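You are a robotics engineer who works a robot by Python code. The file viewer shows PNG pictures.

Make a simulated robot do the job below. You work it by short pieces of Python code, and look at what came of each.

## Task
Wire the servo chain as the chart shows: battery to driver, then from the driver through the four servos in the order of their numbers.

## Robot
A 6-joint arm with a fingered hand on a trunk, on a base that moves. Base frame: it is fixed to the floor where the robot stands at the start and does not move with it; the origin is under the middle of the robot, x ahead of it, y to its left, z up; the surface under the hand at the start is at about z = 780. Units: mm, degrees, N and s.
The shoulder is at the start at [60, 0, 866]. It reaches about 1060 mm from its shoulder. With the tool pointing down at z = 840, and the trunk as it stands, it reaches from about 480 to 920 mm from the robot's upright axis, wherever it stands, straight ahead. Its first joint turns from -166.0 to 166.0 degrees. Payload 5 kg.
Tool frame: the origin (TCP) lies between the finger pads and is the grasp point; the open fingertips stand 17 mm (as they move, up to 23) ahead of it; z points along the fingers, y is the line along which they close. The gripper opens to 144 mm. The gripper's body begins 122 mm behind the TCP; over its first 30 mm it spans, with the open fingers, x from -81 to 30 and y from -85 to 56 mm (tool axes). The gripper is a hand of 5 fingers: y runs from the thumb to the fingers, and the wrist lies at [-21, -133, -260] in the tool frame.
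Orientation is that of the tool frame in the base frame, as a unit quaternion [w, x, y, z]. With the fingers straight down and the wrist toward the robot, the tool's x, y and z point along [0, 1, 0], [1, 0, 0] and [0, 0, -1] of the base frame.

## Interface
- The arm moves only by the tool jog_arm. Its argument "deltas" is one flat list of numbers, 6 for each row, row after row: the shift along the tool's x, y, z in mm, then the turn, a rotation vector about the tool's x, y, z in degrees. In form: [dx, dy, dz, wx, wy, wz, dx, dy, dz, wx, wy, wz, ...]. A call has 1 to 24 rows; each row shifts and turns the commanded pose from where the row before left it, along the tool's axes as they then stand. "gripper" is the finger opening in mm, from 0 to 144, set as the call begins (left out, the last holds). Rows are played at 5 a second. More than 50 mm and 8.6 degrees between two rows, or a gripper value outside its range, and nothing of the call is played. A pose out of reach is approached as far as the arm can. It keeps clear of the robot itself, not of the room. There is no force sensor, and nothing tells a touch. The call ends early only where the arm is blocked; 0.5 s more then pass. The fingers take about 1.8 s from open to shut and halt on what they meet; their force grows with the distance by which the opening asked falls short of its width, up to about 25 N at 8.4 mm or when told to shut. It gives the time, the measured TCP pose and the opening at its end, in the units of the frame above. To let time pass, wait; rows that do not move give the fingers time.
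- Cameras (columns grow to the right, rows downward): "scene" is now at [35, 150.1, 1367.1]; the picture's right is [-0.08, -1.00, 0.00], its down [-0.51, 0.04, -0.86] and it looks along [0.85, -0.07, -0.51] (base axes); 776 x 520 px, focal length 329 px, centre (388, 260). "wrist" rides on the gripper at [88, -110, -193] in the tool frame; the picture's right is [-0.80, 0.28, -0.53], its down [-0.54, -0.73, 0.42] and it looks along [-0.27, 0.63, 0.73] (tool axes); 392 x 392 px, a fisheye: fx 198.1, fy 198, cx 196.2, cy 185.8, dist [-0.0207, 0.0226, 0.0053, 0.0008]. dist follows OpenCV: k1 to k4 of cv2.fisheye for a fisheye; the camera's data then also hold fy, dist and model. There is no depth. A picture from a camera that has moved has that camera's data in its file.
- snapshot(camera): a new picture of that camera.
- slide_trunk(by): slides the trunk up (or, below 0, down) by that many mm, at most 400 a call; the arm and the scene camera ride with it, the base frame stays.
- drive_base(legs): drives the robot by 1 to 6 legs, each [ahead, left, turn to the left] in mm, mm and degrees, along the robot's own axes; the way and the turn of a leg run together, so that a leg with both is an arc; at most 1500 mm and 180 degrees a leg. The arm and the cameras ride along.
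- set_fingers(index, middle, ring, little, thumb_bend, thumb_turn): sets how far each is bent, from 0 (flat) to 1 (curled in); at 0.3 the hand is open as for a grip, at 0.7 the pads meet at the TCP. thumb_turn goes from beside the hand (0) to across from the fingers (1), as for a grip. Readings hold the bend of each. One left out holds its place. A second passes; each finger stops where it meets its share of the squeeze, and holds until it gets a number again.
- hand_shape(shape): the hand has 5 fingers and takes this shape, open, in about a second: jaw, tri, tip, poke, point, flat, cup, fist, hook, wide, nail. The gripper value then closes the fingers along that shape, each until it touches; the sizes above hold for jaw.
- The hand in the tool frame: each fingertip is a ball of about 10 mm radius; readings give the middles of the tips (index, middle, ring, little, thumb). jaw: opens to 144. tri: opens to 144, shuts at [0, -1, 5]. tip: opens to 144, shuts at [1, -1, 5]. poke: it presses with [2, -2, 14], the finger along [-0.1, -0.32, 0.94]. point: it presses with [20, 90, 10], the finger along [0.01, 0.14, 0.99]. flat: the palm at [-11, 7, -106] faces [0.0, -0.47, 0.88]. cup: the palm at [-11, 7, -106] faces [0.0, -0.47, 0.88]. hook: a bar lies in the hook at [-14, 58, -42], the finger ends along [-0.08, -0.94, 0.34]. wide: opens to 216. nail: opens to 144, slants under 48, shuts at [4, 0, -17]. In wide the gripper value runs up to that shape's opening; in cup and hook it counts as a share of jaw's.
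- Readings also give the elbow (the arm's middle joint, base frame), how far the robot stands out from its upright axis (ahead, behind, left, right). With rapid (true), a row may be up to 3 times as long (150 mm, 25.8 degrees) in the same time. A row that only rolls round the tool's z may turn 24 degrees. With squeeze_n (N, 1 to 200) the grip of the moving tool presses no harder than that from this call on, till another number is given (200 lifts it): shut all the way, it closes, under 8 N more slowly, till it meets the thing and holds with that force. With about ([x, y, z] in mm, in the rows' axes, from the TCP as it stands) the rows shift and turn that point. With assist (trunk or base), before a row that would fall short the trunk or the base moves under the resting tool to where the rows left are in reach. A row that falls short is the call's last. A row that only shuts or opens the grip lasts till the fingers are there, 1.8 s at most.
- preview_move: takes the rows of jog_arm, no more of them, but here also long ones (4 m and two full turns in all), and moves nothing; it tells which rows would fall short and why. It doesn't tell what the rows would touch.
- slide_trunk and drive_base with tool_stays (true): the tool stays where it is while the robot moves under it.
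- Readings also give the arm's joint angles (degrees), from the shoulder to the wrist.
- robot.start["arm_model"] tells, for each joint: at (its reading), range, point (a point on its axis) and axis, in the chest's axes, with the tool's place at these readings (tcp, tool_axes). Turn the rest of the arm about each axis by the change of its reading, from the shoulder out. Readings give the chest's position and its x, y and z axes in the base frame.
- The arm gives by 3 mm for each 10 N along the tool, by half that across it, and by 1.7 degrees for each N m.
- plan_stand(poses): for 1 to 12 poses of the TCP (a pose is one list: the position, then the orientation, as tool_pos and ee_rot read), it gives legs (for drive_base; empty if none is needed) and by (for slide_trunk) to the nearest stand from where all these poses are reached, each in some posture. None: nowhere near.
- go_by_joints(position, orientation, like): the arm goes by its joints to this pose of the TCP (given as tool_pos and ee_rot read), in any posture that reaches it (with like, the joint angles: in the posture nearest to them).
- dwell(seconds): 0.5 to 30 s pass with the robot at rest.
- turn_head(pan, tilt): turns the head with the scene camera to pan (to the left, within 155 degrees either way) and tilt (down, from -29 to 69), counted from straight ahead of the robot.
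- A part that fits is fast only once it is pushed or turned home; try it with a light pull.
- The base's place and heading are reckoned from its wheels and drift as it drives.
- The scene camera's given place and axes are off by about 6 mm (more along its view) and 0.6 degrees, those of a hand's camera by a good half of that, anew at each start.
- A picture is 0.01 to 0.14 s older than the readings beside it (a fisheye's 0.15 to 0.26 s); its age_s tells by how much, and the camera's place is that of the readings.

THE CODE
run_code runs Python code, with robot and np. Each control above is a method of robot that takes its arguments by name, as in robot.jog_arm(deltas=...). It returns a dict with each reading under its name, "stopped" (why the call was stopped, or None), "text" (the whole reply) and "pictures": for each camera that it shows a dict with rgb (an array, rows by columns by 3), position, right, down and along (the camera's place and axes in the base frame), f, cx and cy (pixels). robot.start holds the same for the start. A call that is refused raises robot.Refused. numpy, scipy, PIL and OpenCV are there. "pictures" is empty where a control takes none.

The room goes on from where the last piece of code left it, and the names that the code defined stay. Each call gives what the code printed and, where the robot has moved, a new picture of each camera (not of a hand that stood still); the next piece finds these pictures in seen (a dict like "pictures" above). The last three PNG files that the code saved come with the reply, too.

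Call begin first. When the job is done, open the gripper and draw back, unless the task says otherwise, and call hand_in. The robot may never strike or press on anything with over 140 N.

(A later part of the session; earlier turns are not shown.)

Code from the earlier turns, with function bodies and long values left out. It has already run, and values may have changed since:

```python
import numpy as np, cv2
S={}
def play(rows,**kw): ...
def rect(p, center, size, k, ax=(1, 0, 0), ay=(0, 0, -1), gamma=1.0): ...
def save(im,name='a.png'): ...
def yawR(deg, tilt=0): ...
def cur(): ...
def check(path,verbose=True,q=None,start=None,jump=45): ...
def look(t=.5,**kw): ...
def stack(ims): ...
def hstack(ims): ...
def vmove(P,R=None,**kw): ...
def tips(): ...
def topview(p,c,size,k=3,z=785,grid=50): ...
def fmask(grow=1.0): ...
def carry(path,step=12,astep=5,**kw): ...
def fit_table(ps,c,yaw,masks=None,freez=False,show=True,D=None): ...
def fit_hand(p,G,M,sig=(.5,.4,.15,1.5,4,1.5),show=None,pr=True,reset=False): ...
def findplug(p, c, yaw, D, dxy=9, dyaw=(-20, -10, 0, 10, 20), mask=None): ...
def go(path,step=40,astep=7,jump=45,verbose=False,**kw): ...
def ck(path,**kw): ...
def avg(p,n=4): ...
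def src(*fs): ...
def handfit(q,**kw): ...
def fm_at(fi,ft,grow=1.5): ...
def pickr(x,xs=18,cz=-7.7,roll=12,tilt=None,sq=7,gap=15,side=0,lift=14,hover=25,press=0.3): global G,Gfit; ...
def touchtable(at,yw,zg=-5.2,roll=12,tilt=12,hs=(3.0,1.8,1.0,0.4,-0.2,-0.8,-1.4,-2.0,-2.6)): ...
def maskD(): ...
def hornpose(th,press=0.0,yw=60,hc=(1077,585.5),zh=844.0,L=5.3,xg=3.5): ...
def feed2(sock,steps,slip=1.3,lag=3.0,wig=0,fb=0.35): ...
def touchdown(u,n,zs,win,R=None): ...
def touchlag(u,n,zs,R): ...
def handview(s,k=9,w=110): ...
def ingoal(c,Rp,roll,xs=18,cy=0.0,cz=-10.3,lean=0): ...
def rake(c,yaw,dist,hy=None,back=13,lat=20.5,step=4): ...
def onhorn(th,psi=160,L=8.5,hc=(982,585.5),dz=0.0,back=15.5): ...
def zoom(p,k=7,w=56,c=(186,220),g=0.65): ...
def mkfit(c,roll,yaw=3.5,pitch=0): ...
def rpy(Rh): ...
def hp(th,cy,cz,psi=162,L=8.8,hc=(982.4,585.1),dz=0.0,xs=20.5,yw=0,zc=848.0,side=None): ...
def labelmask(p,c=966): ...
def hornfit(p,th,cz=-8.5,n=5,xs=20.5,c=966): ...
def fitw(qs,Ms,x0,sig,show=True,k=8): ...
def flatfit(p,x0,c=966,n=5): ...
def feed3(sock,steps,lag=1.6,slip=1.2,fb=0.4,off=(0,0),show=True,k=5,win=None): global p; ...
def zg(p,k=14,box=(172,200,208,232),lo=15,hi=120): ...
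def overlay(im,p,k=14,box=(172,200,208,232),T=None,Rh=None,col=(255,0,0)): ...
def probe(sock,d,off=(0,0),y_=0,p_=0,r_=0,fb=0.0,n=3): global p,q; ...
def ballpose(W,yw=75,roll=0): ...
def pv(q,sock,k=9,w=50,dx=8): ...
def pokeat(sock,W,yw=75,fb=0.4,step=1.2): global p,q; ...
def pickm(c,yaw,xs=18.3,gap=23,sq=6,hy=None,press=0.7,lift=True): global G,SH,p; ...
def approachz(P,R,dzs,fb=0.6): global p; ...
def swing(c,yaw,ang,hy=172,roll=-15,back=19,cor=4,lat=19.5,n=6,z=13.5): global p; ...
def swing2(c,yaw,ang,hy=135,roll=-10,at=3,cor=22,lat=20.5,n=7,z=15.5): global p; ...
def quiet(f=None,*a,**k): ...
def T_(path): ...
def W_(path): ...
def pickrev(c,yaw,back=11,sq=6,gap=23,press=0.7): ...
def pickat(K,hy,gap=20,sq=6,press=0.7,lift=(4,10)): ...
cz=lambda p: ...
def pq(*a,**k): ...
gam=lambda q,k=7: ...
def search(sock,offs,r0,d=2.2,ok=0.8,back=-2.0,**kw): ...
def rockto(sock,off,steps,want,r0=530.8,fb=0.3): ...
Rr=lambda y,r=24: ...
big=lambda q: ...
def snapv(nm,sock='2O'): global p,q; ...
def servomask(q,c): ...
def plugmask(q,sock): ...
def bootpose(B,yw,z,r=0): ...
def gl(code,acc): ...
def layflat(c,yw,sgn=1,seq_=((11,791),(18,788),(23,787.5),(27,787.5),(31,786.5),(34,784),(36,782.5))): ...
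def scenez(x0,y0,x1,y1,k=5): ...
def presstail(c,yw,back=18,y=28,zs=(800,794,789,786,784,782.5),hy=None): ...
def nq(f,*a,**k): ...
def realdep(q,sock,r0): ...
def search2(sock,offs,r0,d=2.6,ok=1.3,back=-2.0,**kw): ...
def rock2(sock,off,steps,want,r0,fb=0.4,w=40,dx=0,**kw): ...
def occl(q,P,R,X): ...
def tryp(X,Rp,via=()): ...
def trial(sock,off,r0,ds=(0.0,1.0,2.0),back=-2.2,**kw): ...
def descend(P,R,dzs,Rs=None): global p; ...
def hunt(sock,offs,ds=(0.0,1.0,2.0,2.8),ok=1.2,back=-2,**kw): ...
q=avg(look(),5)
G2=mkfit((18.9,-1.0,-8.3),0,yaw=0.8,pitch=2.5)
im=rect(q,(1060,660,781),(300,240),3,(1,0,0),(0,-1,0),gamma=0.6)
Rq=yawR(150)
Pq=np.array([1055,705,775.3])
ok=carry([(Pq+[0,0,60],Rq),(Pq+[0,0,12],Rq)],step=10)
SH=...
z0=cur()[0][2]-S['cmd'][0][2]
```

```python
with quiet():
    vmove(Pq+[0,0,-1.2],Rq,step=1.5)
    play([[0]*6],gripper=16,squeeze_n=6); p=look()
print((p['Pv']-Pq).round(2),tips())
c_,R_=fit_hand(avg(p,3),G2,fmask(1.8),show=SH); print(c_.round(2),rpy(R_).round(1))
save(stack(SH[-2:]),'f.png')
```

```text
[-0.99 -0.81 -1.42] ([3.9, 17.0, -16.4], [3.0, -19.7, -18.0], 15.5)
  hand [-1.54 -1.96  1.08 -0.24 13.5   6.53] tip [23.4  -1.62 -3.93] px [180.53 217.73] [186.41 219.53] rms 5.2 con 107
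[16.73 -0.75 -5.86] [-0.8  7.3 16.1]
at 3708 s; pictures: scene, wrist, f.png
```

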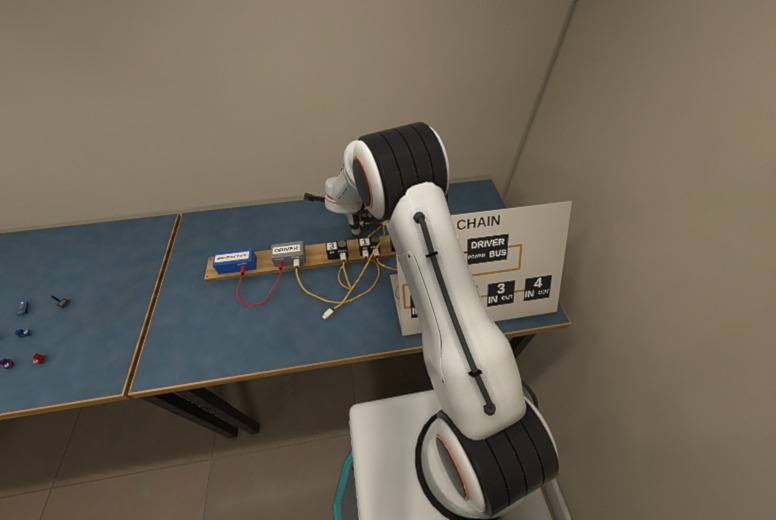

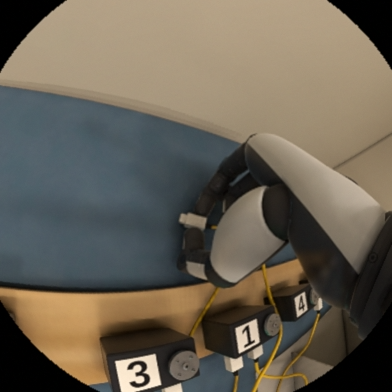

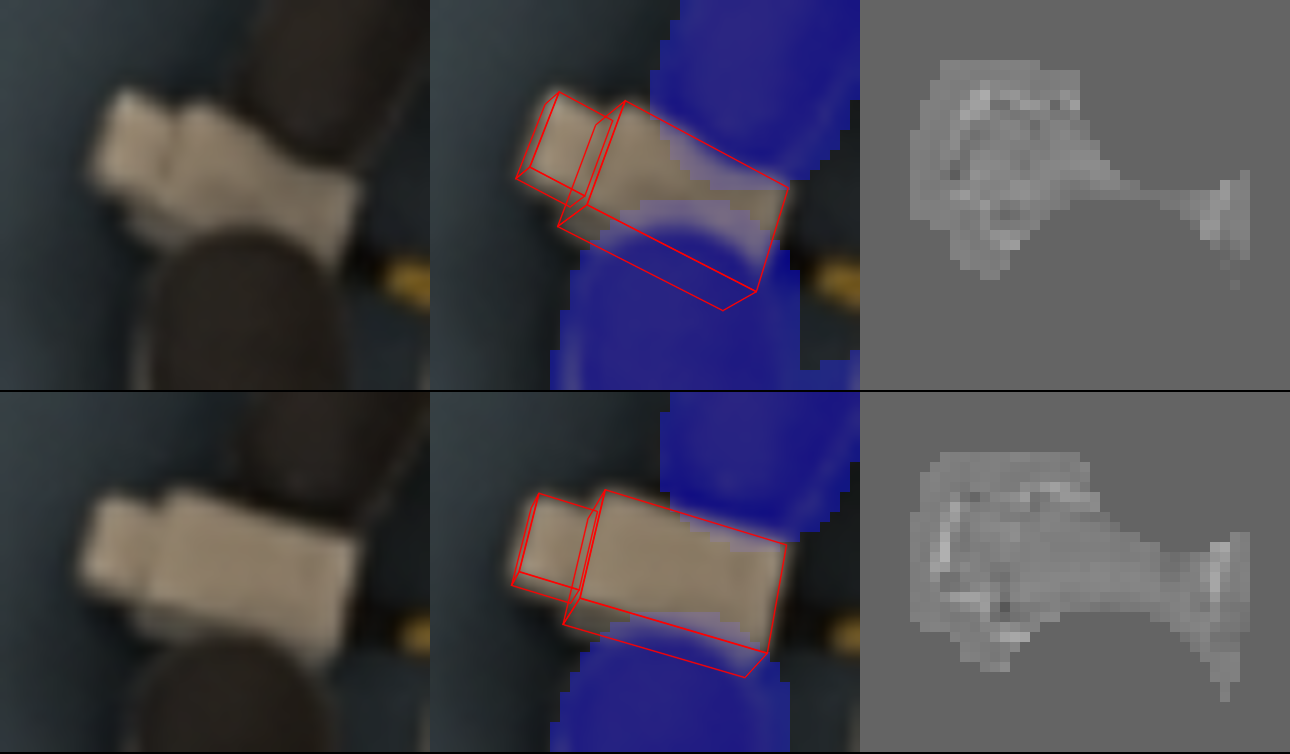

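```python
src(fitw); src(presstail); src(fit_table)
with quiet():
    play([[0]*6],gripper=30,squeeze_n=200)
    vmove(Pq+[0,0,12],Rq,step=3); vmove(Pq+[0,0,25],Rq,step=6,gripper=45); pa=avg(look(),4)
ok=go([(Pq+[-5,5,30]-S['bias'],yawR(100))],step=15,astep=5)
if ok:
    with quiet(): pb=avg(look(),4)
    save(hstack([cz(pa),cz(pb)]),'a.png')
```

```text
def fitw (qs, Ms, x0, sig, show=True, k=8) :
    x=np.array(x0,float); x0=x.copy(); sig=np.array(sig,float); L164:<range(3)>; it=next(range(3)) else L338; L204:<zip(qs,Ms)>; _=next(zip(qs,Ms)) else L276; q=_0; m=_1; goto L204; L276:<Obs(*[q]+*PR(x)+*m+*DIM,**)>; Obs(*[q]+*PR(x)+*m+*DIM,**); SWAP; m=q; q=m; O=?; f=<L78:<O>; o=next(O) else L172; goto L78; L172:; (o.res(*PR(x),**)/(3+(0.06*o.con))); o=np.concatenate; return ?[(np.r_(o),((x-x0)/sig))]; SWAP; SWAP; o=?; RERAISE>; _=lsq(f,x,(0.15, 0.15, 0.15, 0.7, 0.7, 0.7)); x=_0; r_=_1; cov=_2; goto L164; L338:; print(x.round(2),'cost',round(float((r_**2).sum()),1),len(r_)); L506:<O>; o=next(O) else L572; goto L506; L572:<o.show(*PR(x)+*k,**)>; o.show(*PR(x)+*k,**); o=x; return (?,o); SWAP; SWAP; m=?; q=?; RERAISE; SWAP; SWAP; o=?; RERAISE
def presstail (c, yw, back=18, y=28, zs=(800, 794, 789, 786, 784, 782.5), hy=None) :
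    a=np.radians(yw); cb=(np.array(c[None:2])-(back*np.array([np.cos(a),np.sin(a)]))); if_true hy ->L256; hy; L256:<yw>; R=yawR(yw); f=<return (np.array([cb[0],cb[1],z])+(R@np.array([-3.0,-y,0])))>; ims=[]; if_true check([((f(y,820)-S['bias']),R),((f(y,783)-S['bias']),R)],False) ->L400; return None; L400:; BEFORE_WITH; quiet(); vmove(f(y,820),R,step=10,astep=5,gripper=40); p=look(); S['bias']=(p['Pv']-S['cmd'][0]); None(None,None); L546:; L550:<zs>; z=next(zs) else L806; BEFORE_WITH; quiet(); vmove(f(y,z),R,step=3); p=look(0.5); None(None,None); L650:; e=(p['Pv']-f(y,z)); ims.append(cz(p)); print(z,e.round(1)); if_true (e[2]>1.6) ->L802; goto L550; L802:; goto L810; L806:; L810:; robot.dwell(seconds=2); BEFORE_WITH; quiet(); vmove(f(y,(z+18)),R,step=3); vmove((f(5,828)-(20*R[(None:None,0)])),R,step=6); p=look(); ims.append(cz(p)); None(None,None); L1060:; if_false (len(ims)>4) ->L1174; goto L1194; L1174:; L1194:<hstack(ims)>; stack([hstack(ims[None:4]),hstack(ims[4:None])])(hstack(ims),'a.png'); return p; PUSH_EXC_INFO; WITH_EXCEPT_START; if_true save ->L1228; RERAISE; L1228:; POP_EXCEPT; goto L546; POP_EXCEPT; RERAISE; PUSH_EXC_INFO; WITH_EXCEPT_START; if_true ? ->L1264; RERAISE; L1264:; POP_EXCEPT; goto L650; POP_EXCEPT; RERAISE; PUSH_EXC_INFO; WITH_EXCEPT_START; if_true ? ->L1300; RERAISE; L1300:; POP_EXCEPT; goto L1060; POP_EXCEPT; RERAISE
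def fit_table (ps, c, yaw, masks=None, freez=False, show=True, D=None) :
    c=np.array(c,float); if_true masks ->L104; masks; L104:<([None]*len(ps))>; masks=([None]*len(ps)); L140:<zip(ps,masks)>; _=next(zip(ps,masks)) else L198; p=_0; m=_1; goto L140; L198:<Obs(p,c,Rz(yaw),m,D)>; Obs(p,c,Rz(yaw),m,D); SWAP; m=p; p=m; O=?; x=np.r_[(c,yaw)]; z0=c[2]; L280:<range(3)>; it=next(range(3)) else L466; _=lsq(<L78:<O>; o=next(O) else L152; goto L78; L152:<o.res(x[None:3],Rz(x[3]))>; o.res(x[None:3],Rz(x[3])); o=np.concatenate; if_false freez ->L216; return ?[((np.r_(o)/10),((x[2]-z0)/3))]; L216:; return ?[(?,(?/0.01))]; SWAP; SWAP; o=?; RERAISE>,x,(([0.15]*3)+[0.7])); x=_0; r_=_1; cov=_2; L380:<zip(ps,masks)>; _=next(zip(ps,masks)) else L450; p=_0; m=_1; goto L380; L450:<Obs(p,x[None:3],Rz(x[3]),m,D)>; Obs(p,x[None:3],Rz(x[3]),m,D); SWAP; m=p; p=m; O=?; goto L280; L466:; if_false (show is True) ->L620; L514:<O>; o=next(O) else L590; goto L514; L590:<o.show(x[None:3],Rz(x[3]),10)>; o.show(x[None:3],Rz(x[3]),10); o=stack; ?(save(o),'f.png'); goto L760; L620:; if_false (show not is False) ->L760; L666:<O>; o=next(O) else L742; goto L666; L742:<o.show(x[None:3],Rz(x[3]),10)>; o.show(x[None:3],Rz(x[3]),10); o=show.extend; ?(o); L760:; print('fit',x.round(2),'rms',(r_.std()*10).round(1)); return (x[None:3],x[3]); SWAP; SWAP; m=?; p=?; RERAISE; SWAP; SWAP; m=?; p=?; RERAISE; SWAP; SWAP; o=?; RERAISE; SWAP; SWAP; o=?; RERAISE
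!! off [-6.  -2.  -0.7] None
at 3716 s; pictures: scene, wrist, a.png
```

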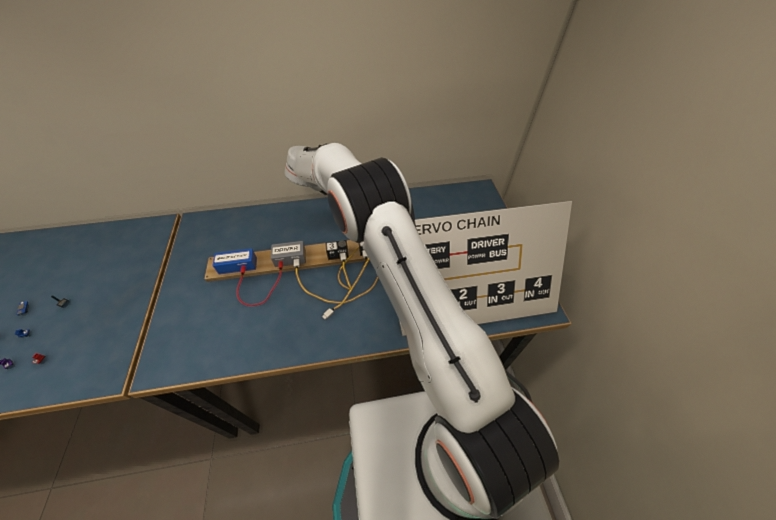

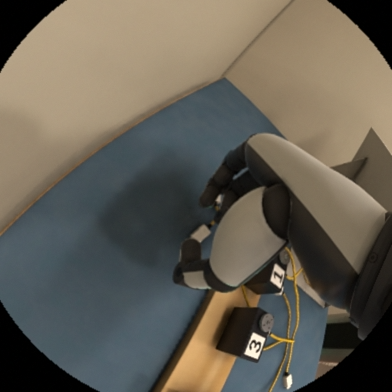

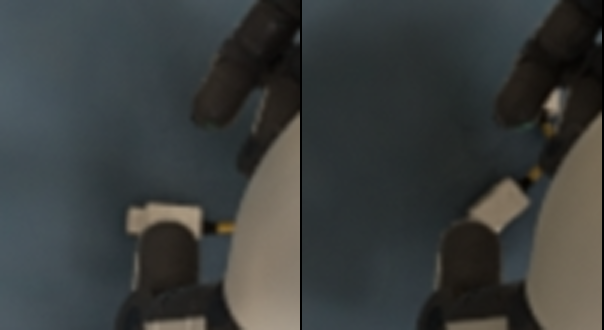

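```python
ok=go([(np.array([1052,680,815])-S['bias'],yawR(115))],step=15,astep=5)
with quiet(): pb=avg(look(),4)
ok=go([(np.array([1062,690,815])-S['bias'],yawR(170))],step=15,astep=5)
with quiet(): pa=avg(look(),4)
x,ims=fitw([pa,pb],[fmask(2)]*2,(1038,711,783.1,166,0,0),(4,4,2,10,8,8))
save(stack(ims),'f.png')
```

```text
[1041.32  702.51  777.43  180.03   19.9    36.15] cost 9109.0 1209
at 3721 s; pictures: scene, wrist, f.png
```

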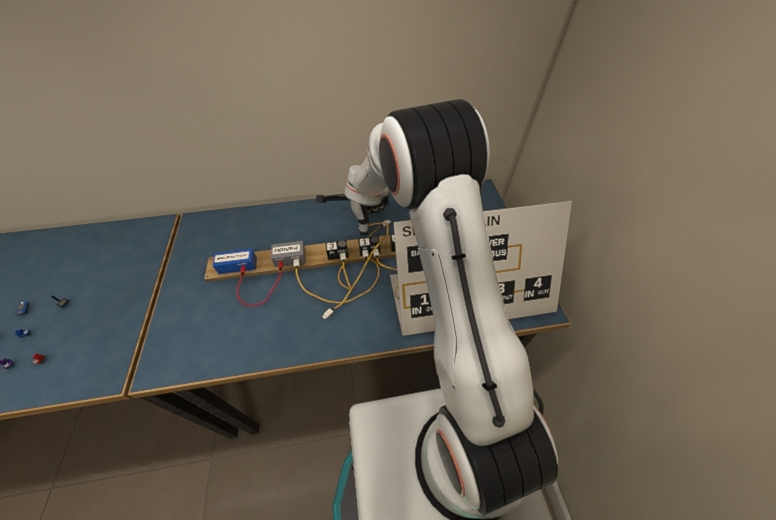

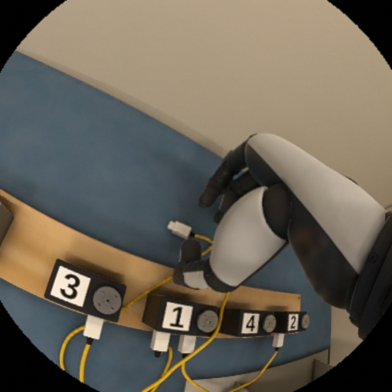

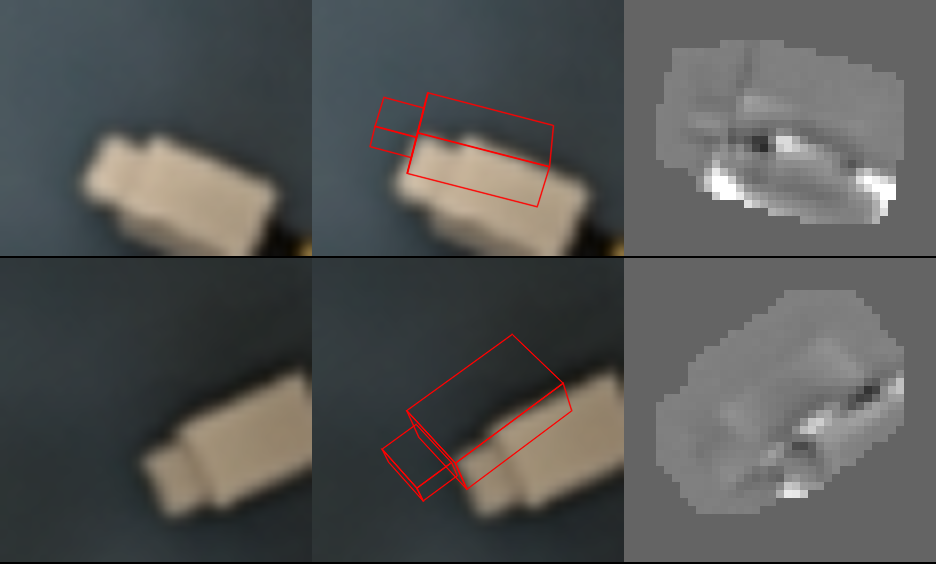

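```python
src(findplug)
x,ims=fitw([pa,pb],[fmask(2)]*2,(1043,699,783.1,170,0,0),(4,4,2,10,8,8))
x,ims=fitw([pa,pb],[fmask(2)]*2,x,(4,4,2,10,8,8))
save(stack(ims),'f.png')
```

```text
def findplug (p, c, yaw, D, dxy=9, dyaw=(-20, -10, 0, 10, 20), mask=None) :
    k=2; n=int((70*k)); if_false ('red' not in D) ->L56; goto L58; L56:<2>; L58:<0>; z=(2+0); q=dict(p); q['rgb']=chanW(p).astype(np.float32); im=rect(q,(c[0],c[1],z),((70+(2*dxy)),(70+(2*dxy))),k,ay=(0, -1, 0)); best=(-2,); _=np.meshgrid((((np.arange(n)+0.5)/k)-35),(35-((np.arange(n)+0.5)/k))); X=_0; Y=_1; L410:<dyaw>; dy=next(dyaw) else L1282; a=np.radians((yaw+dy)); x=((X*np.cos(a))+(Y*np.sin(a))); y=((-X*np.sin(a))+(Y*np.cos(a))); if_false ('red' in D) ->L814; goto L816; L814:<0.4>; L816:<1>; T=((((x>=0)&(x<D['nl']))&(abs(y)<(D['nw']/2)))+(0.4*1)); m=(((x>-25)&(x<15))&(abs(y)<13)).astype(np.float32); cc=np.nan_to_num(cv2.matchTemplate(im,gaussian_filter(T,1.5).astype(np.float32),cv2.TM_CCOEFF_NORMED,mask=m)); _=cv2.minMaxLoc(cc); _=_0; mx=_1; _=_2; loc=_3; if_true (mx>best[0]) ->L1200; goto L410; L1200:; best=(mx,((c[0]+(loc[0]/k))-dxy),((c[1]-(loc[1]/k))+dxy),(yaw+dy)); goto L410; L1282:; ((((x>-22)&(x<0))&(abs(y)<(D['W']/2)))*1.0); print('coarse',np.round(best,2)); return fit_table([p],(best[1],best[2],c[2]),best[3],[mask],D=D,show=SH)
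[1045.91  693.27  784.04  167.12   24.12    1.13] cost 234.4 1188
[1045.91  693.26  784.04  167.09   24.27    1.15] cost 222.4 1185
at 3721 s; pictures: f.png
```

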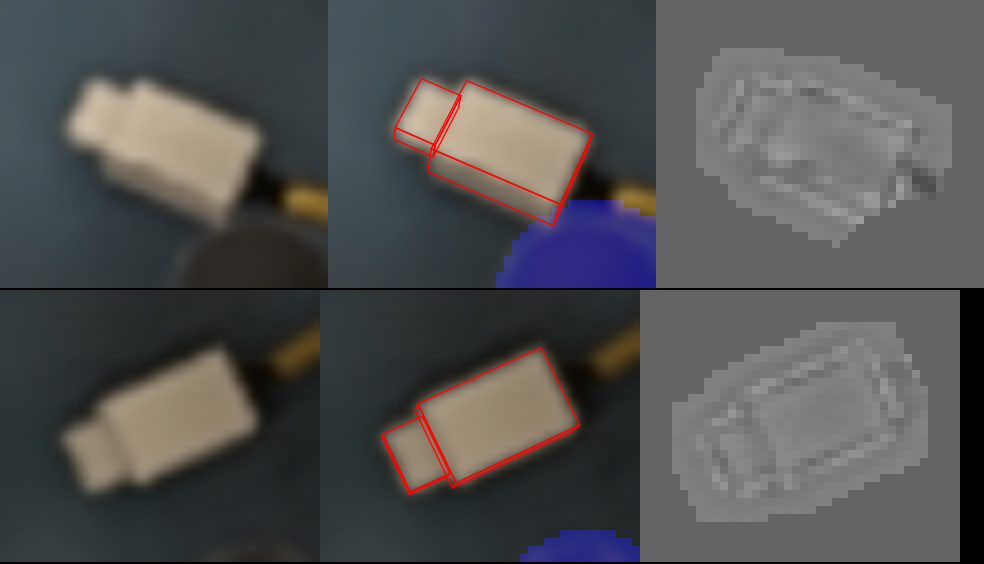

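```python
p=nq(presstail,x[:3],x[3],back=17)
if p is not None:
    ok=go([(np.array([1052,675,818])-S['bias'],yawR(115))],step=15,astep=5)
    with quiet(): pb=avg(look(),4)
    ok=go([(np.array([1065,688,818])-S['bias'],yawR(170))],step=15,astep=5)
    with quiet(): pa=avg(look(),4)
    x,ims=fitw([pa,pb],[fmask(2)]*2,(x[0],x[1],783.5,x[3],8,0),(4,4,2,10,8,8))
    x,ims=fitw([pa,pb],[fmask(2)]*2,x,(4,4,2,10,8,8))
    save(stack(ims),'f.png')
```

```text
{'table': (30, 'knuckles'), 'board': (4, 'palm'), 'wall': (127, 'knuckles'), 'rwall': (328, 'upper'), 'chart': (21, 'fore')} False
at 3721 s; pictures: none, as the robot has not moved
```

```python
for hy in (140,125,110,95):
    p=nq(presstail,x[:3],x[3],back=17,hy=hy)
    if p is not None: break
print(hy)
if p is not None:
    ok=go([(np.array([1052,675,818])-S['bias'],yawR(115))],step=15,astep=5)
    with quiet(): pb=avg(look(),4)
    ok=go([(np.array([1065,688,818])-S['bias'],yawR(170))],step=15,astep=5)
    with quiet(): pa=avg(look(),4)
    x,ims=fitw([pa,pb],[fmask(2)]*2,(x[0],x[1],783.5,x[3],8,0),(4,4,2,10,8,8))
    x,ims=fitw([pa,pb],[fmask(2)]*2,x,(4,4,2,10,8,8))
    save(stack(ims),'f.png')
```

```text
{'table': (30, 'knuckles'), 'board': (0, 'palm'), 'wall': (111, 'knuckles'), 'rwall': (328, 'upper'), 'chart': (59, 'fore')} False
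{'table': (30, 'knuckles'), 'board': (0, 'palm'), 'wall': (107, 'knuckles'), 'rwall': (328, 'upper'), 'chart': (59, 'fore')} False
{'table': (30, 'knuckles'), 'board': (2, 'palm'), 'wall': (105, 'knuckles'), 'rwall': (328, 'upper'), 'chart': (58, 'fore')} False
{'table': (30, 'knuckles'), 'board': (3, 'knuckles'), 'wall': (69, 'cam'), 'rwall': (328, 'upper'), 'chart': (58, 'fore')} False
95
at 3721 s; pictures: none, as the robot has not moved
```

```python
with quiet(): play([[0]*6],gripper=40)
print(tips())
ty=S['r']['fingertips'][4][1]
for hy in (150,135,120):
    p=nq(presstail,x[:3],x[3],back=17,hy=hy,y=ty+1)
    if p is not None: break
print(hy)
if p is not None:
    ok=go([(np.array([1052,675,818])-S['bias'],yawR(115))],step=15,astep=5)
    with quiet(): pb=avg(look(),4)
    ok=go([(np.array([1065,688,818])-S['bias'],yawR(170))],step=15,astep=5)
    with quiet(): pa=avg(look(),4)
    x,ims=fitw([pa,pb],[fmask(2)]*2,(x[0],x[1],783.5,x[3],8,0),(4,4,2,10,8,8))
    x,ims=fitw([pa,pb],[fmask(2)]*2,x,(4,4,2,10,8,8))
    save(stack(ims),'f.png')
```

```text
([2.0, 29.9, -16.3], [2.1, -29.7, -17.9], 40.4)
800 [0.5 0.7 0.9]
794 [-0.3  0.4  1. ]
789 [-0.7  0.8  0.2]
786 [-0.2  0.6  0.2]
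784 [0.1 0.2 0.2]
782.5 [-0.9 -0.   0.9]
150
!! off [-6.9 -2.9 -1.2] None
!! off [-6.  -2.3 -1. ] None
[1046.31  689.59  787.6   169.02    2.88  -17.25] cost 226.5 1135
[1046.3   689.58  787.64  169.05    2.8   -17.47] cost 216.4 1136
at 3744 s; pictures: scene, wrist, a.png, f.png
```

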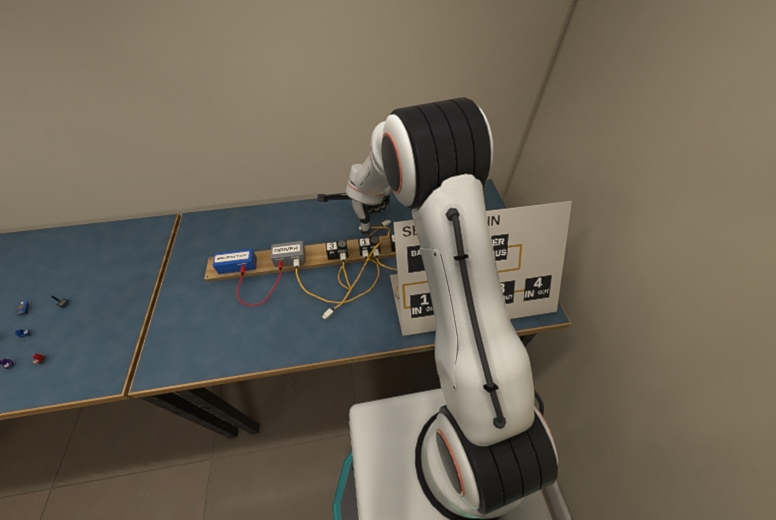

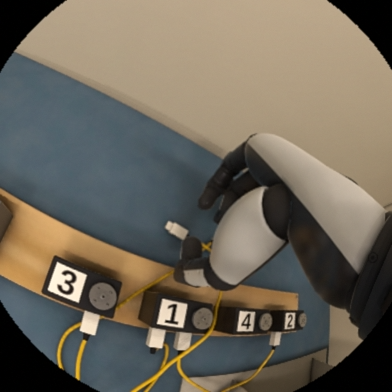

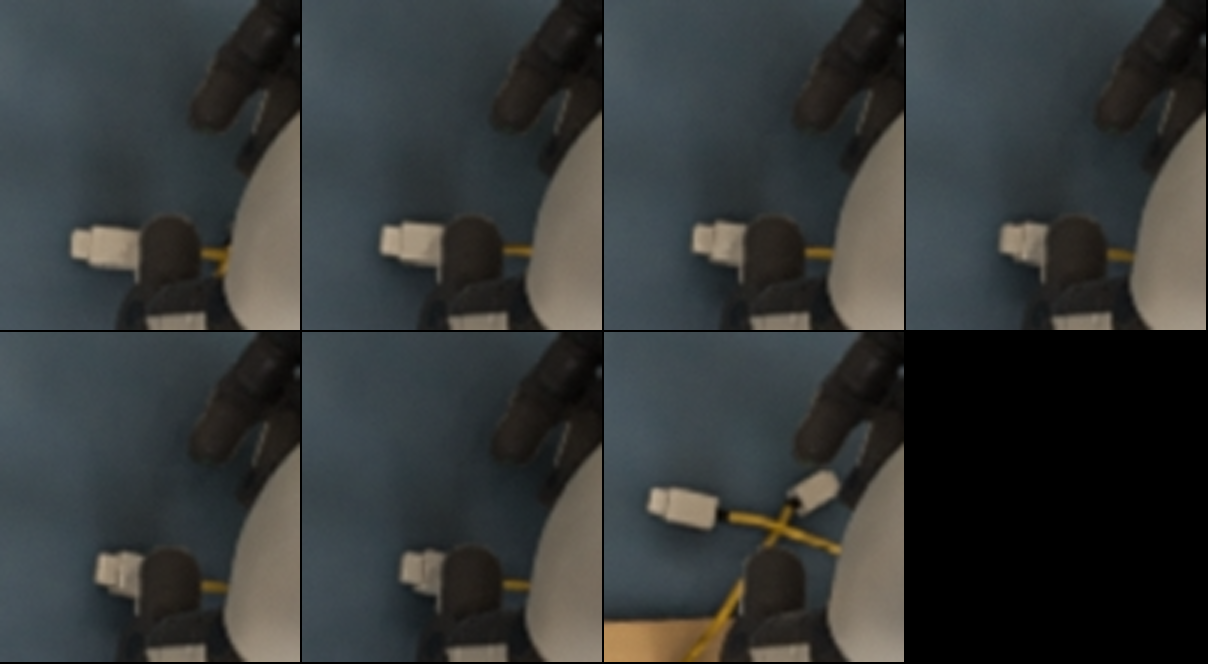

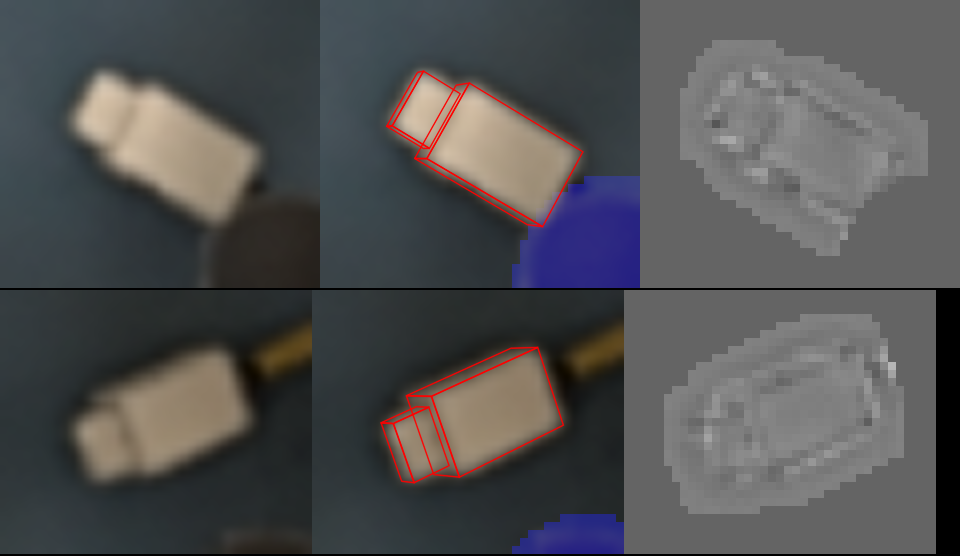

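```python
xp=x.copy()
def pose_r(c,yaw,xs=19.3,cy=-1.5,zt=776.2):
    R=yawR(yaw-1.0); a=np.radians(yaw)
    K=np.array([c[0],c[1],0])-(xs-4.5)*np.array([np.cos(a),np.sin(a),0])
    P=K-R@np.array([4.5,cy,0]); P[2]=zt
    return P,R
P,R=pose_r(xp,xp[3]); print(P,W_([(P+[0,0,25],R),(P,R)]))
with quiet():
    vmove(P+[0,0,30],R,step=8,astep=4,gripper=26,squeeze_n=200); p=look(); S['bias']=p['Pv']-S['cmd'][0]
    vmove(P+[0,0,16],R,step=5); p=look(); S['bias']=p['Pv']-S['cmd'][0]
q=avg(p,4)
x,ims=fitw([q],[fmask(2)],xp,(3,3,0.3,3,1,1))
print(p['nf'],(p['Rv'].T@(x[:3]-p['Pv'])).round(2))
save(stack(ims),'f.png')
```

```text
[1065.54240472  687.3094525   776.2       ] (True, 0.0, {'board': (21, 'palm')})
[1046.14  689.28  787.52  169.77    1.52  -15.94] cost 84.9 568
4 [20.   -1.55  4.84]
at 3747 s; pictures: scene, wrist, f.png
```

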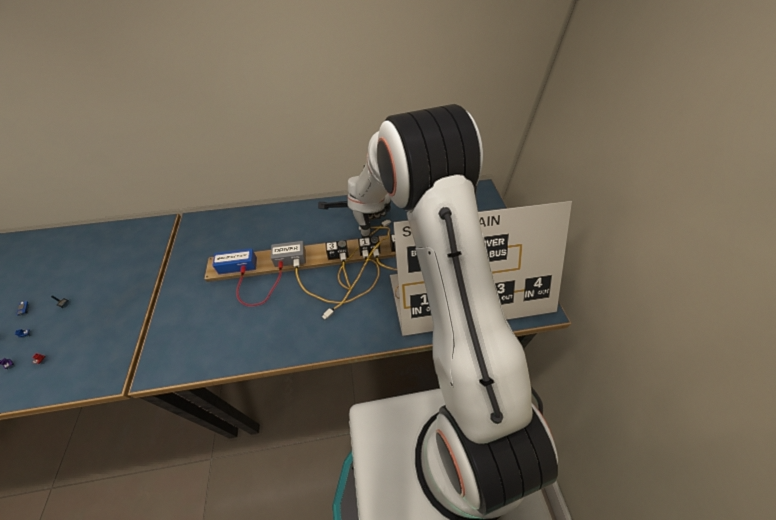

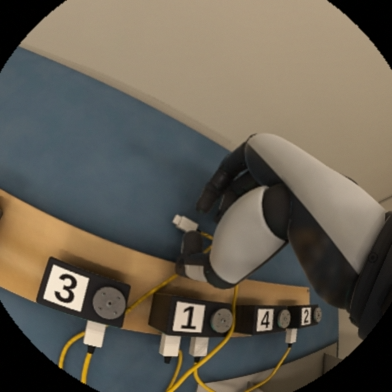

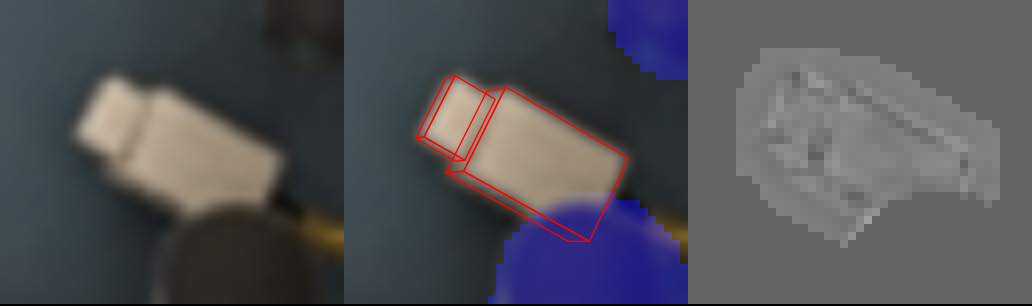

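```python
P,R=pose_r(x,x[3],xs=19.3,cy=-1.2)
qs=[q]
with quiet():
    vmove(P+[0,0,7],R,step=3); p=look(); S['bias']=S['bias']+0.7*(p['Pv']-P-[0,0,7]); qs.append(avg(p,4))
    vmove(P,R,step=2); p=look(); q=avg(p,4)
x,ims=fitw([q],[fmask(2)],x,(3,3,0.3,3,1,1))
cin=p['Rv'].T@(x[:3]-p['Pv']); print(p['nf'],(p['Pv']-P).round(2),cin.round(2),tips())
SH=[]
for sq in (2,4,7):
    with quiet(): play([[0]*6],gripper=0,squeeze_n=sq); p=look()
    G2=mkfit(cin,16,yaw=1,pitch=1)
    c_,R_=fit_hand(avg(p,3),G2,fmask(1.8),sig=(0.7,0.7,0.7,6,3,3),show=SH); print(sq,c_.round(2),rpy(R_).round(1),tips())
save(stack(SH),'f.png')
```

```text
[1046.21  689.25  787.53  169.67    2.4   -14.79] cost 121.5 618
4 [-0.   -2.04  5.87] [19.63  0.88 -5.37] ([2.9, 23.6, -15.9], [3.2, -22.9, -18.4], 26.2)
  hand [-1.63 -0.01  0.18 23.15 17.23 -2.98] tip [23.86  2.43  1.05] px [179.36 215.95] [184.81 218.56] rms 19.2 con 103
2 [17.21  2.   -1.12] [-6.3 -5.7 17.5] ([4.8, 7.6, -15.5], [2.7, -22.3, -18.7], 3.9)
  hand [-1.85 -0.04 -0.89 16.81 12.54 -2.63] tip [24.12  2.76  0.26] px [179.58 215.4 ] [184.92 218.23] rms 18.1 con 98
4 [17.32  2.33 -1.34] [-0.3 -3.7 13.2] ([4.8, 7.6, -15.5], [2.7, -21.2, -18.0], 3.4)
  hand [-2.   -0.31 -0.61 17.54 15.83 -3.2 ] tip [23.63  3.29  1.13] px [179.74 215.47] [185.1  218.22] rms 18.1 con 100
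7 [16.94  2.75 -0.86] [-0.8 -4.8 16.4] ([4.8, 7.6, -15.5], [2.7, -21.2, -18.0], 3.3)
at 3755 s; pictures: scene, wrist, f.png
```

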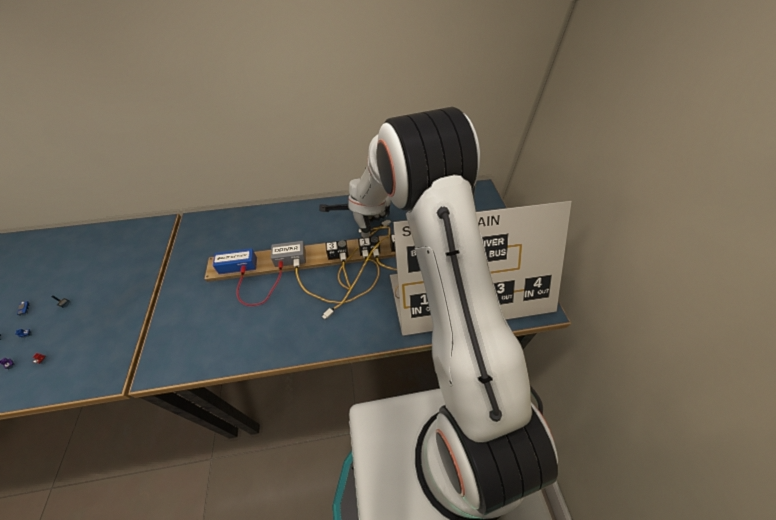

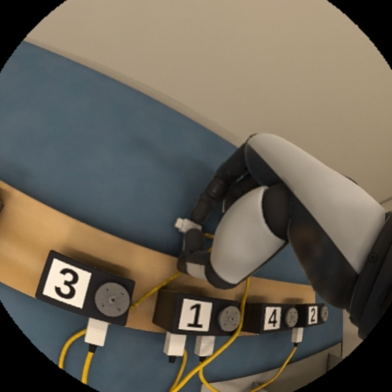

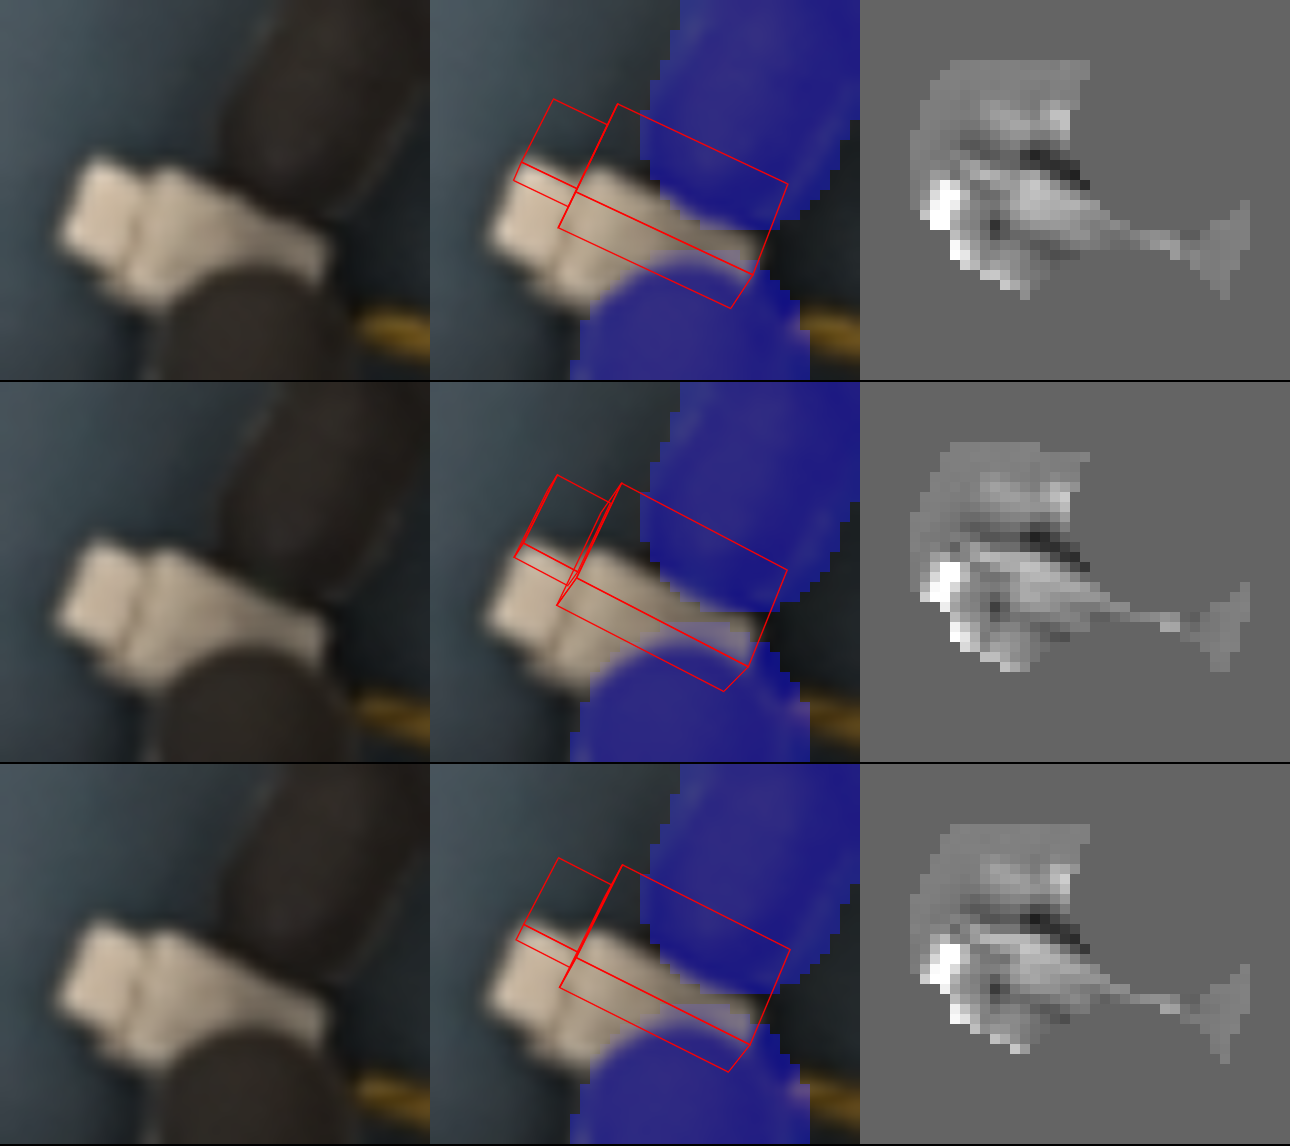

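```python
print(S['cmd'][0],cur()[0],S['bias'])
with quiet():
    play([[0]*6],gripper=28,squeeze_n=200)
    vmove(P+[0,0,10],R,step=3); p=look()
print((p['Pv']-P).round(2),tips())
with quiet():
    vmove(P+[0,0,35],R,step=5); p=look()
print((p['Pv']-P).round(2),tips())
save(big(p) if False else cz(p),'a.png')
src(ck); src(check)
```

```text
[1071.63235204  685.79890259  775.90163639] [1063.84412509  681.63952184  780.4       ] [-6.2847632   1.1566397   0.29836361]
[ 0.07 -0.59 10.27] ([2.9, 24.0, -16.0], [2.7, -24.9, -17.7], 28.8)
[ 0.41 -0.46 34.79] ([2.9, 24.0, -16.0], [2.7, -24.9, -17.7], 27.9)
def ck (path, **kw) :
    f_=io.StringIO(); BEFORE_WITH; contextlib.redirect_stdout(f_); ok=check(*(path,True),**kw); None(None,None); L128:; L=f_.getvalue().strip().split('\n'); return (ok,L); PUSH_EXC_INFO; WITH_EXCEPT_START; if_true ? ->L244; RERAISE; L244:; POP_EXCEPT; goto L128; POP_EXCEPT; RERAISE
def check (path, verbose=True, q=None, start=None, jump=45) :
    _=chestb(); c=_0; C=_1; if_not_none q ->L94; goto L96; L94:; L96:<q>; q=q; if_true start ->L132; start; L132:<cur()>; _=cur(); P0=_0; R0=_1; worst={}; ok=True; L150:<path>; _=next(path) else L1174; P1=_0; R1=_1; P1=np.array(P1,float); rv=Rot.from_matrix((R0.T@R1)).as_rotvec(); n=int(max(1,(np.linalg.norm((P1-P0))/40),(np.degrees(np.linalg.norm(rv))/8))); mj=0; me=0; L562:<range(1,(n+1))>; k=next(range(1,(n+1))) else L976; P=(P0+(((P1-P0)*k)/n)); R=(R0@Rot.from_rotvec(((rv*k)/n)).as_matrix()); _=ik(P,R,q,c,C); q2=_0; e=_1; mj=max(mj,np.abs((q2-q)).max()); me=max(me,e); q=q2; L896:<clear(q,P,R,c,C).items()>; _=next(clear(q,P,R,c,C).items()) else L968; kk=_0; v=_1; if_true (kk not in worst) ->L954; if_true (v[0]<worst[kk][0]) ->L954; goto L896; L954:; worst[kk]=v; goto L896; L968:; np.array(S['r']['joint angles']);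 goto L562; L976:; if_false verbose ->L1138; print(' ',P1.round(),'q',q[JI].round(),'err',round(me,1),'jump',round(mj)); L1138:; if_true (me>1) ->L1160; if_false (mj>jump) ->L1164; L1160:; ok=False; L1164:; R0=R1; P0=P1; goto L150; L1174:; if_false ok ->L1264; ok; L1264:; ok=(<RETURN_GENERATOR; L10:<.0>; v=next(.0) else L32; YIELD_VALUE; v[0]; goto L10; L32:; return None; RERAISE>(worst.values()())>5); if_true verbose ->L1294; if_true ok ->L1318; L1294:<min>; print(' ',worst,ok); L1318:<min>; return ok
at 3761 s; pictures: scene, wrist, a.png
```

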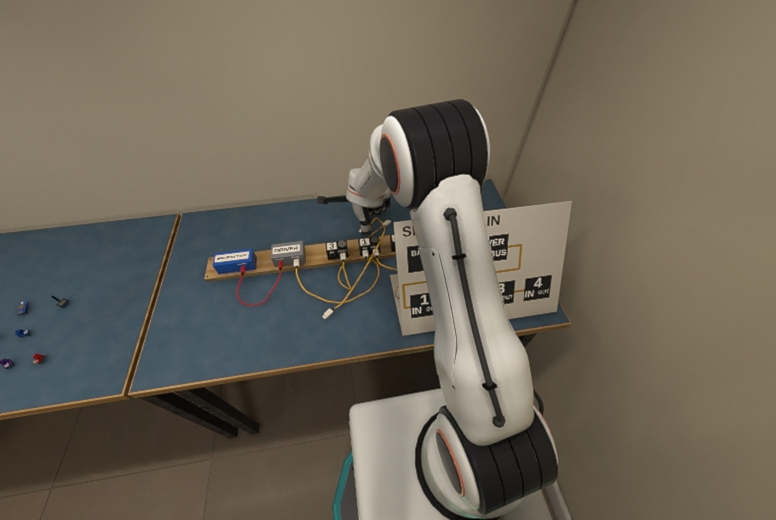

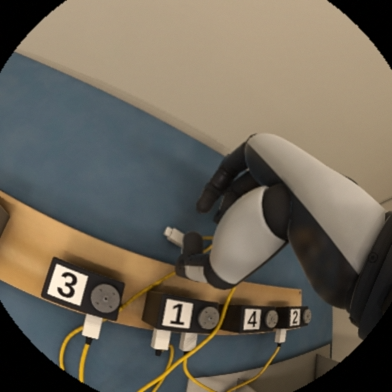

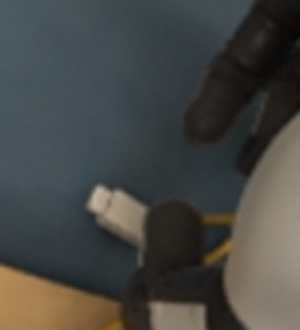

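```python
def twoview(c,yaw,x0=None,sig=(4,4,2,10,8,8),y1=115,y2=170):
    global pa,pb
    with quiet():
        ok=go([(np.array([c[0]+6,c[1]-15,818])-S['bias'],yawR(y1))],step=15,astep=5)
        pb=avg(look(),4)
        ok=go([(np.array([c[0]+19,c[1]-8,818])-S['bias'],yawR(y2))],step=15,astep=5) and ok
        pa=avg(look(),4)
    if x0 is None: x0=(c[0],c[1],784,yaw,0,0)
    x,ims=fitw([pa,pb],[fmask(2)]*2,x0,sig)
    x,ims=fitw([pa,pb],[fmask(2)]*2,x,sig)
    save(stack(ims),'f.png'); print(ok)
    return x
x=twoview((1046,687),165,x0=(1046,687,786,165,0,-10))
```

```text
[1046.4   678.66  784.54  166.57   -0.45    1.63] cost 275.0 1023
[1046.51  678.74  784.33  166.61   -0.43    1.82] cost 233.0 1025
True
at 3767 s; pictures: scene, wrist, f.png
```

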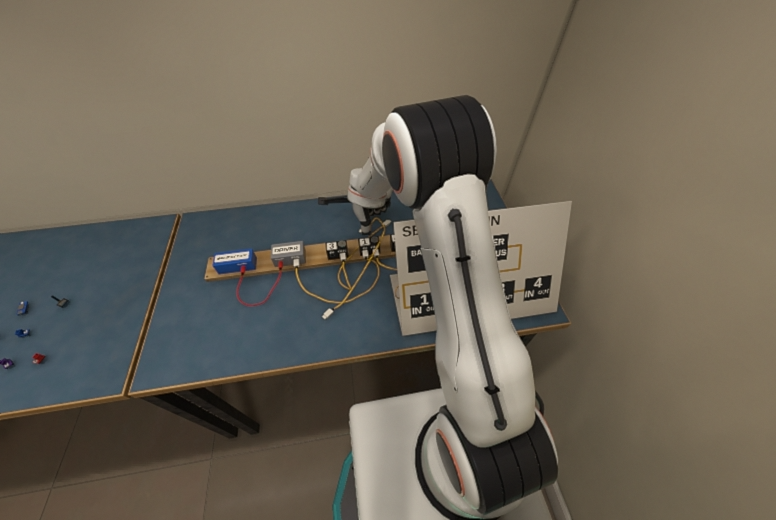

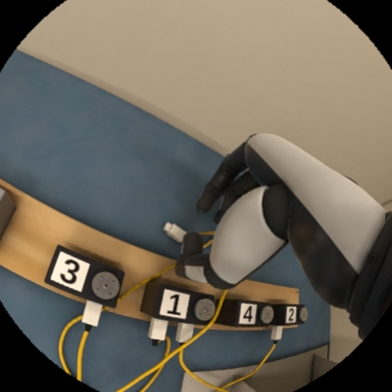

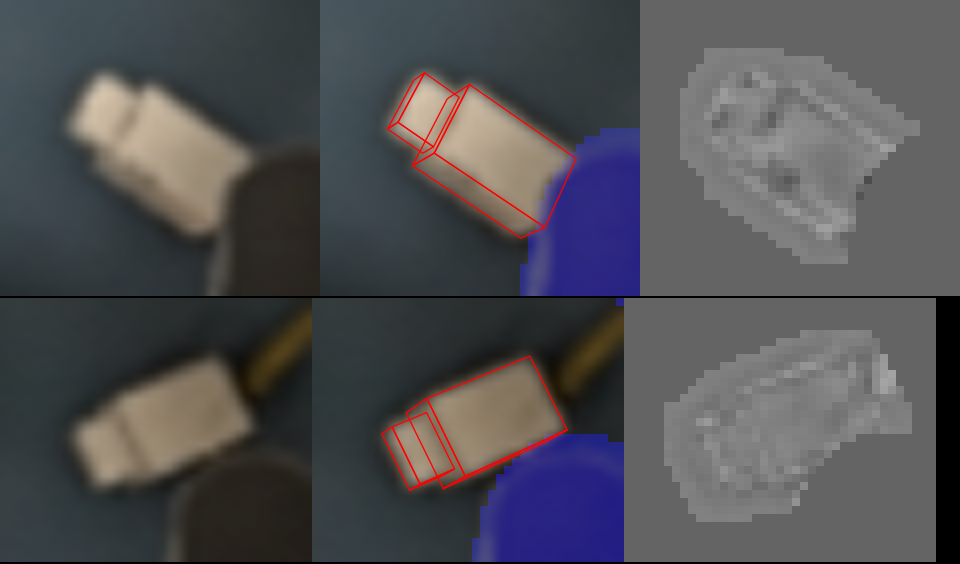

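```python
with quiet(): play([[0]*6],gripper=40)
ty=S['r']['fingertips'][4][1]+4; print(tips())
a=np.radians(x[3]); cb=x[:2]-10*np.array([np.cos(a),np.sin(a)]); R=yawR(130)
f=lambda dn,z: np.array([cb[0],cb[1]+dn,z])+R@np.array([-3,-ty,0])
path=[(f(0,815),R),(f(0,782),R),(f(32,782),R),(f(32,810),R)]
print(W_(path))
ims=[]
if W_(path)[0]:
    with quiet():
        vmove(f(0,812),R,step=10,astep=5); p=look(); S['bias']=p['Pv']-S['cmd'][0]
    for dn,z in ((0,795),(0,786),(0,783.5),(0,782),(8,782),(16,782),(24,782),(32,782)):
        with quiet(): vmove(f(dn,z),R,step=3); p=look()
        e=p['Pv']-f(dn,z); print(dn,z,e.round(1),tips()[1]); ims.append(cz(p))
        if e[2]>2.5: break
    with quiet(): vmove(f(dn,800),R,step=3); vmove(f(dn,815),R,step=6)
    save(stack([hstack(ims[:4]),hstack(ims[4:])]),'a.png')
```

```text
([3.0, 30.0, -16.2], [2.0, -30.7, -17.9], 36.2)
(True, 0.0, {'board': (19, 'palm')})
0 795 [-0.2  0.6 -0.2] [2.0, -30.7, -17.9]
0 786 [ 0.4 -0.3  0.3] [2.3, -32.2, -18.3]
0 783.5 [ 0.5 -0.7  0.2] [2.7, -31.1, -17.8]
0 782 [ 0.6 -0.4  1.8] [2.7, -31.1, -17.8]
8 782 [0.5 0.1 1.8] [2.3, -32.2, -17.3]
16 782 [-0.2  0.3  1.6] [3.3, -30.9, -18.4]
24 782 [-0.2  0.1  0.1] [2.3, -31.2, -16.0]
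32 782 [-0.2  0.3 -0.4] [2.3, -31.2, -16.0]
at 3785 s; pictures: scene, wrist, a.png
```

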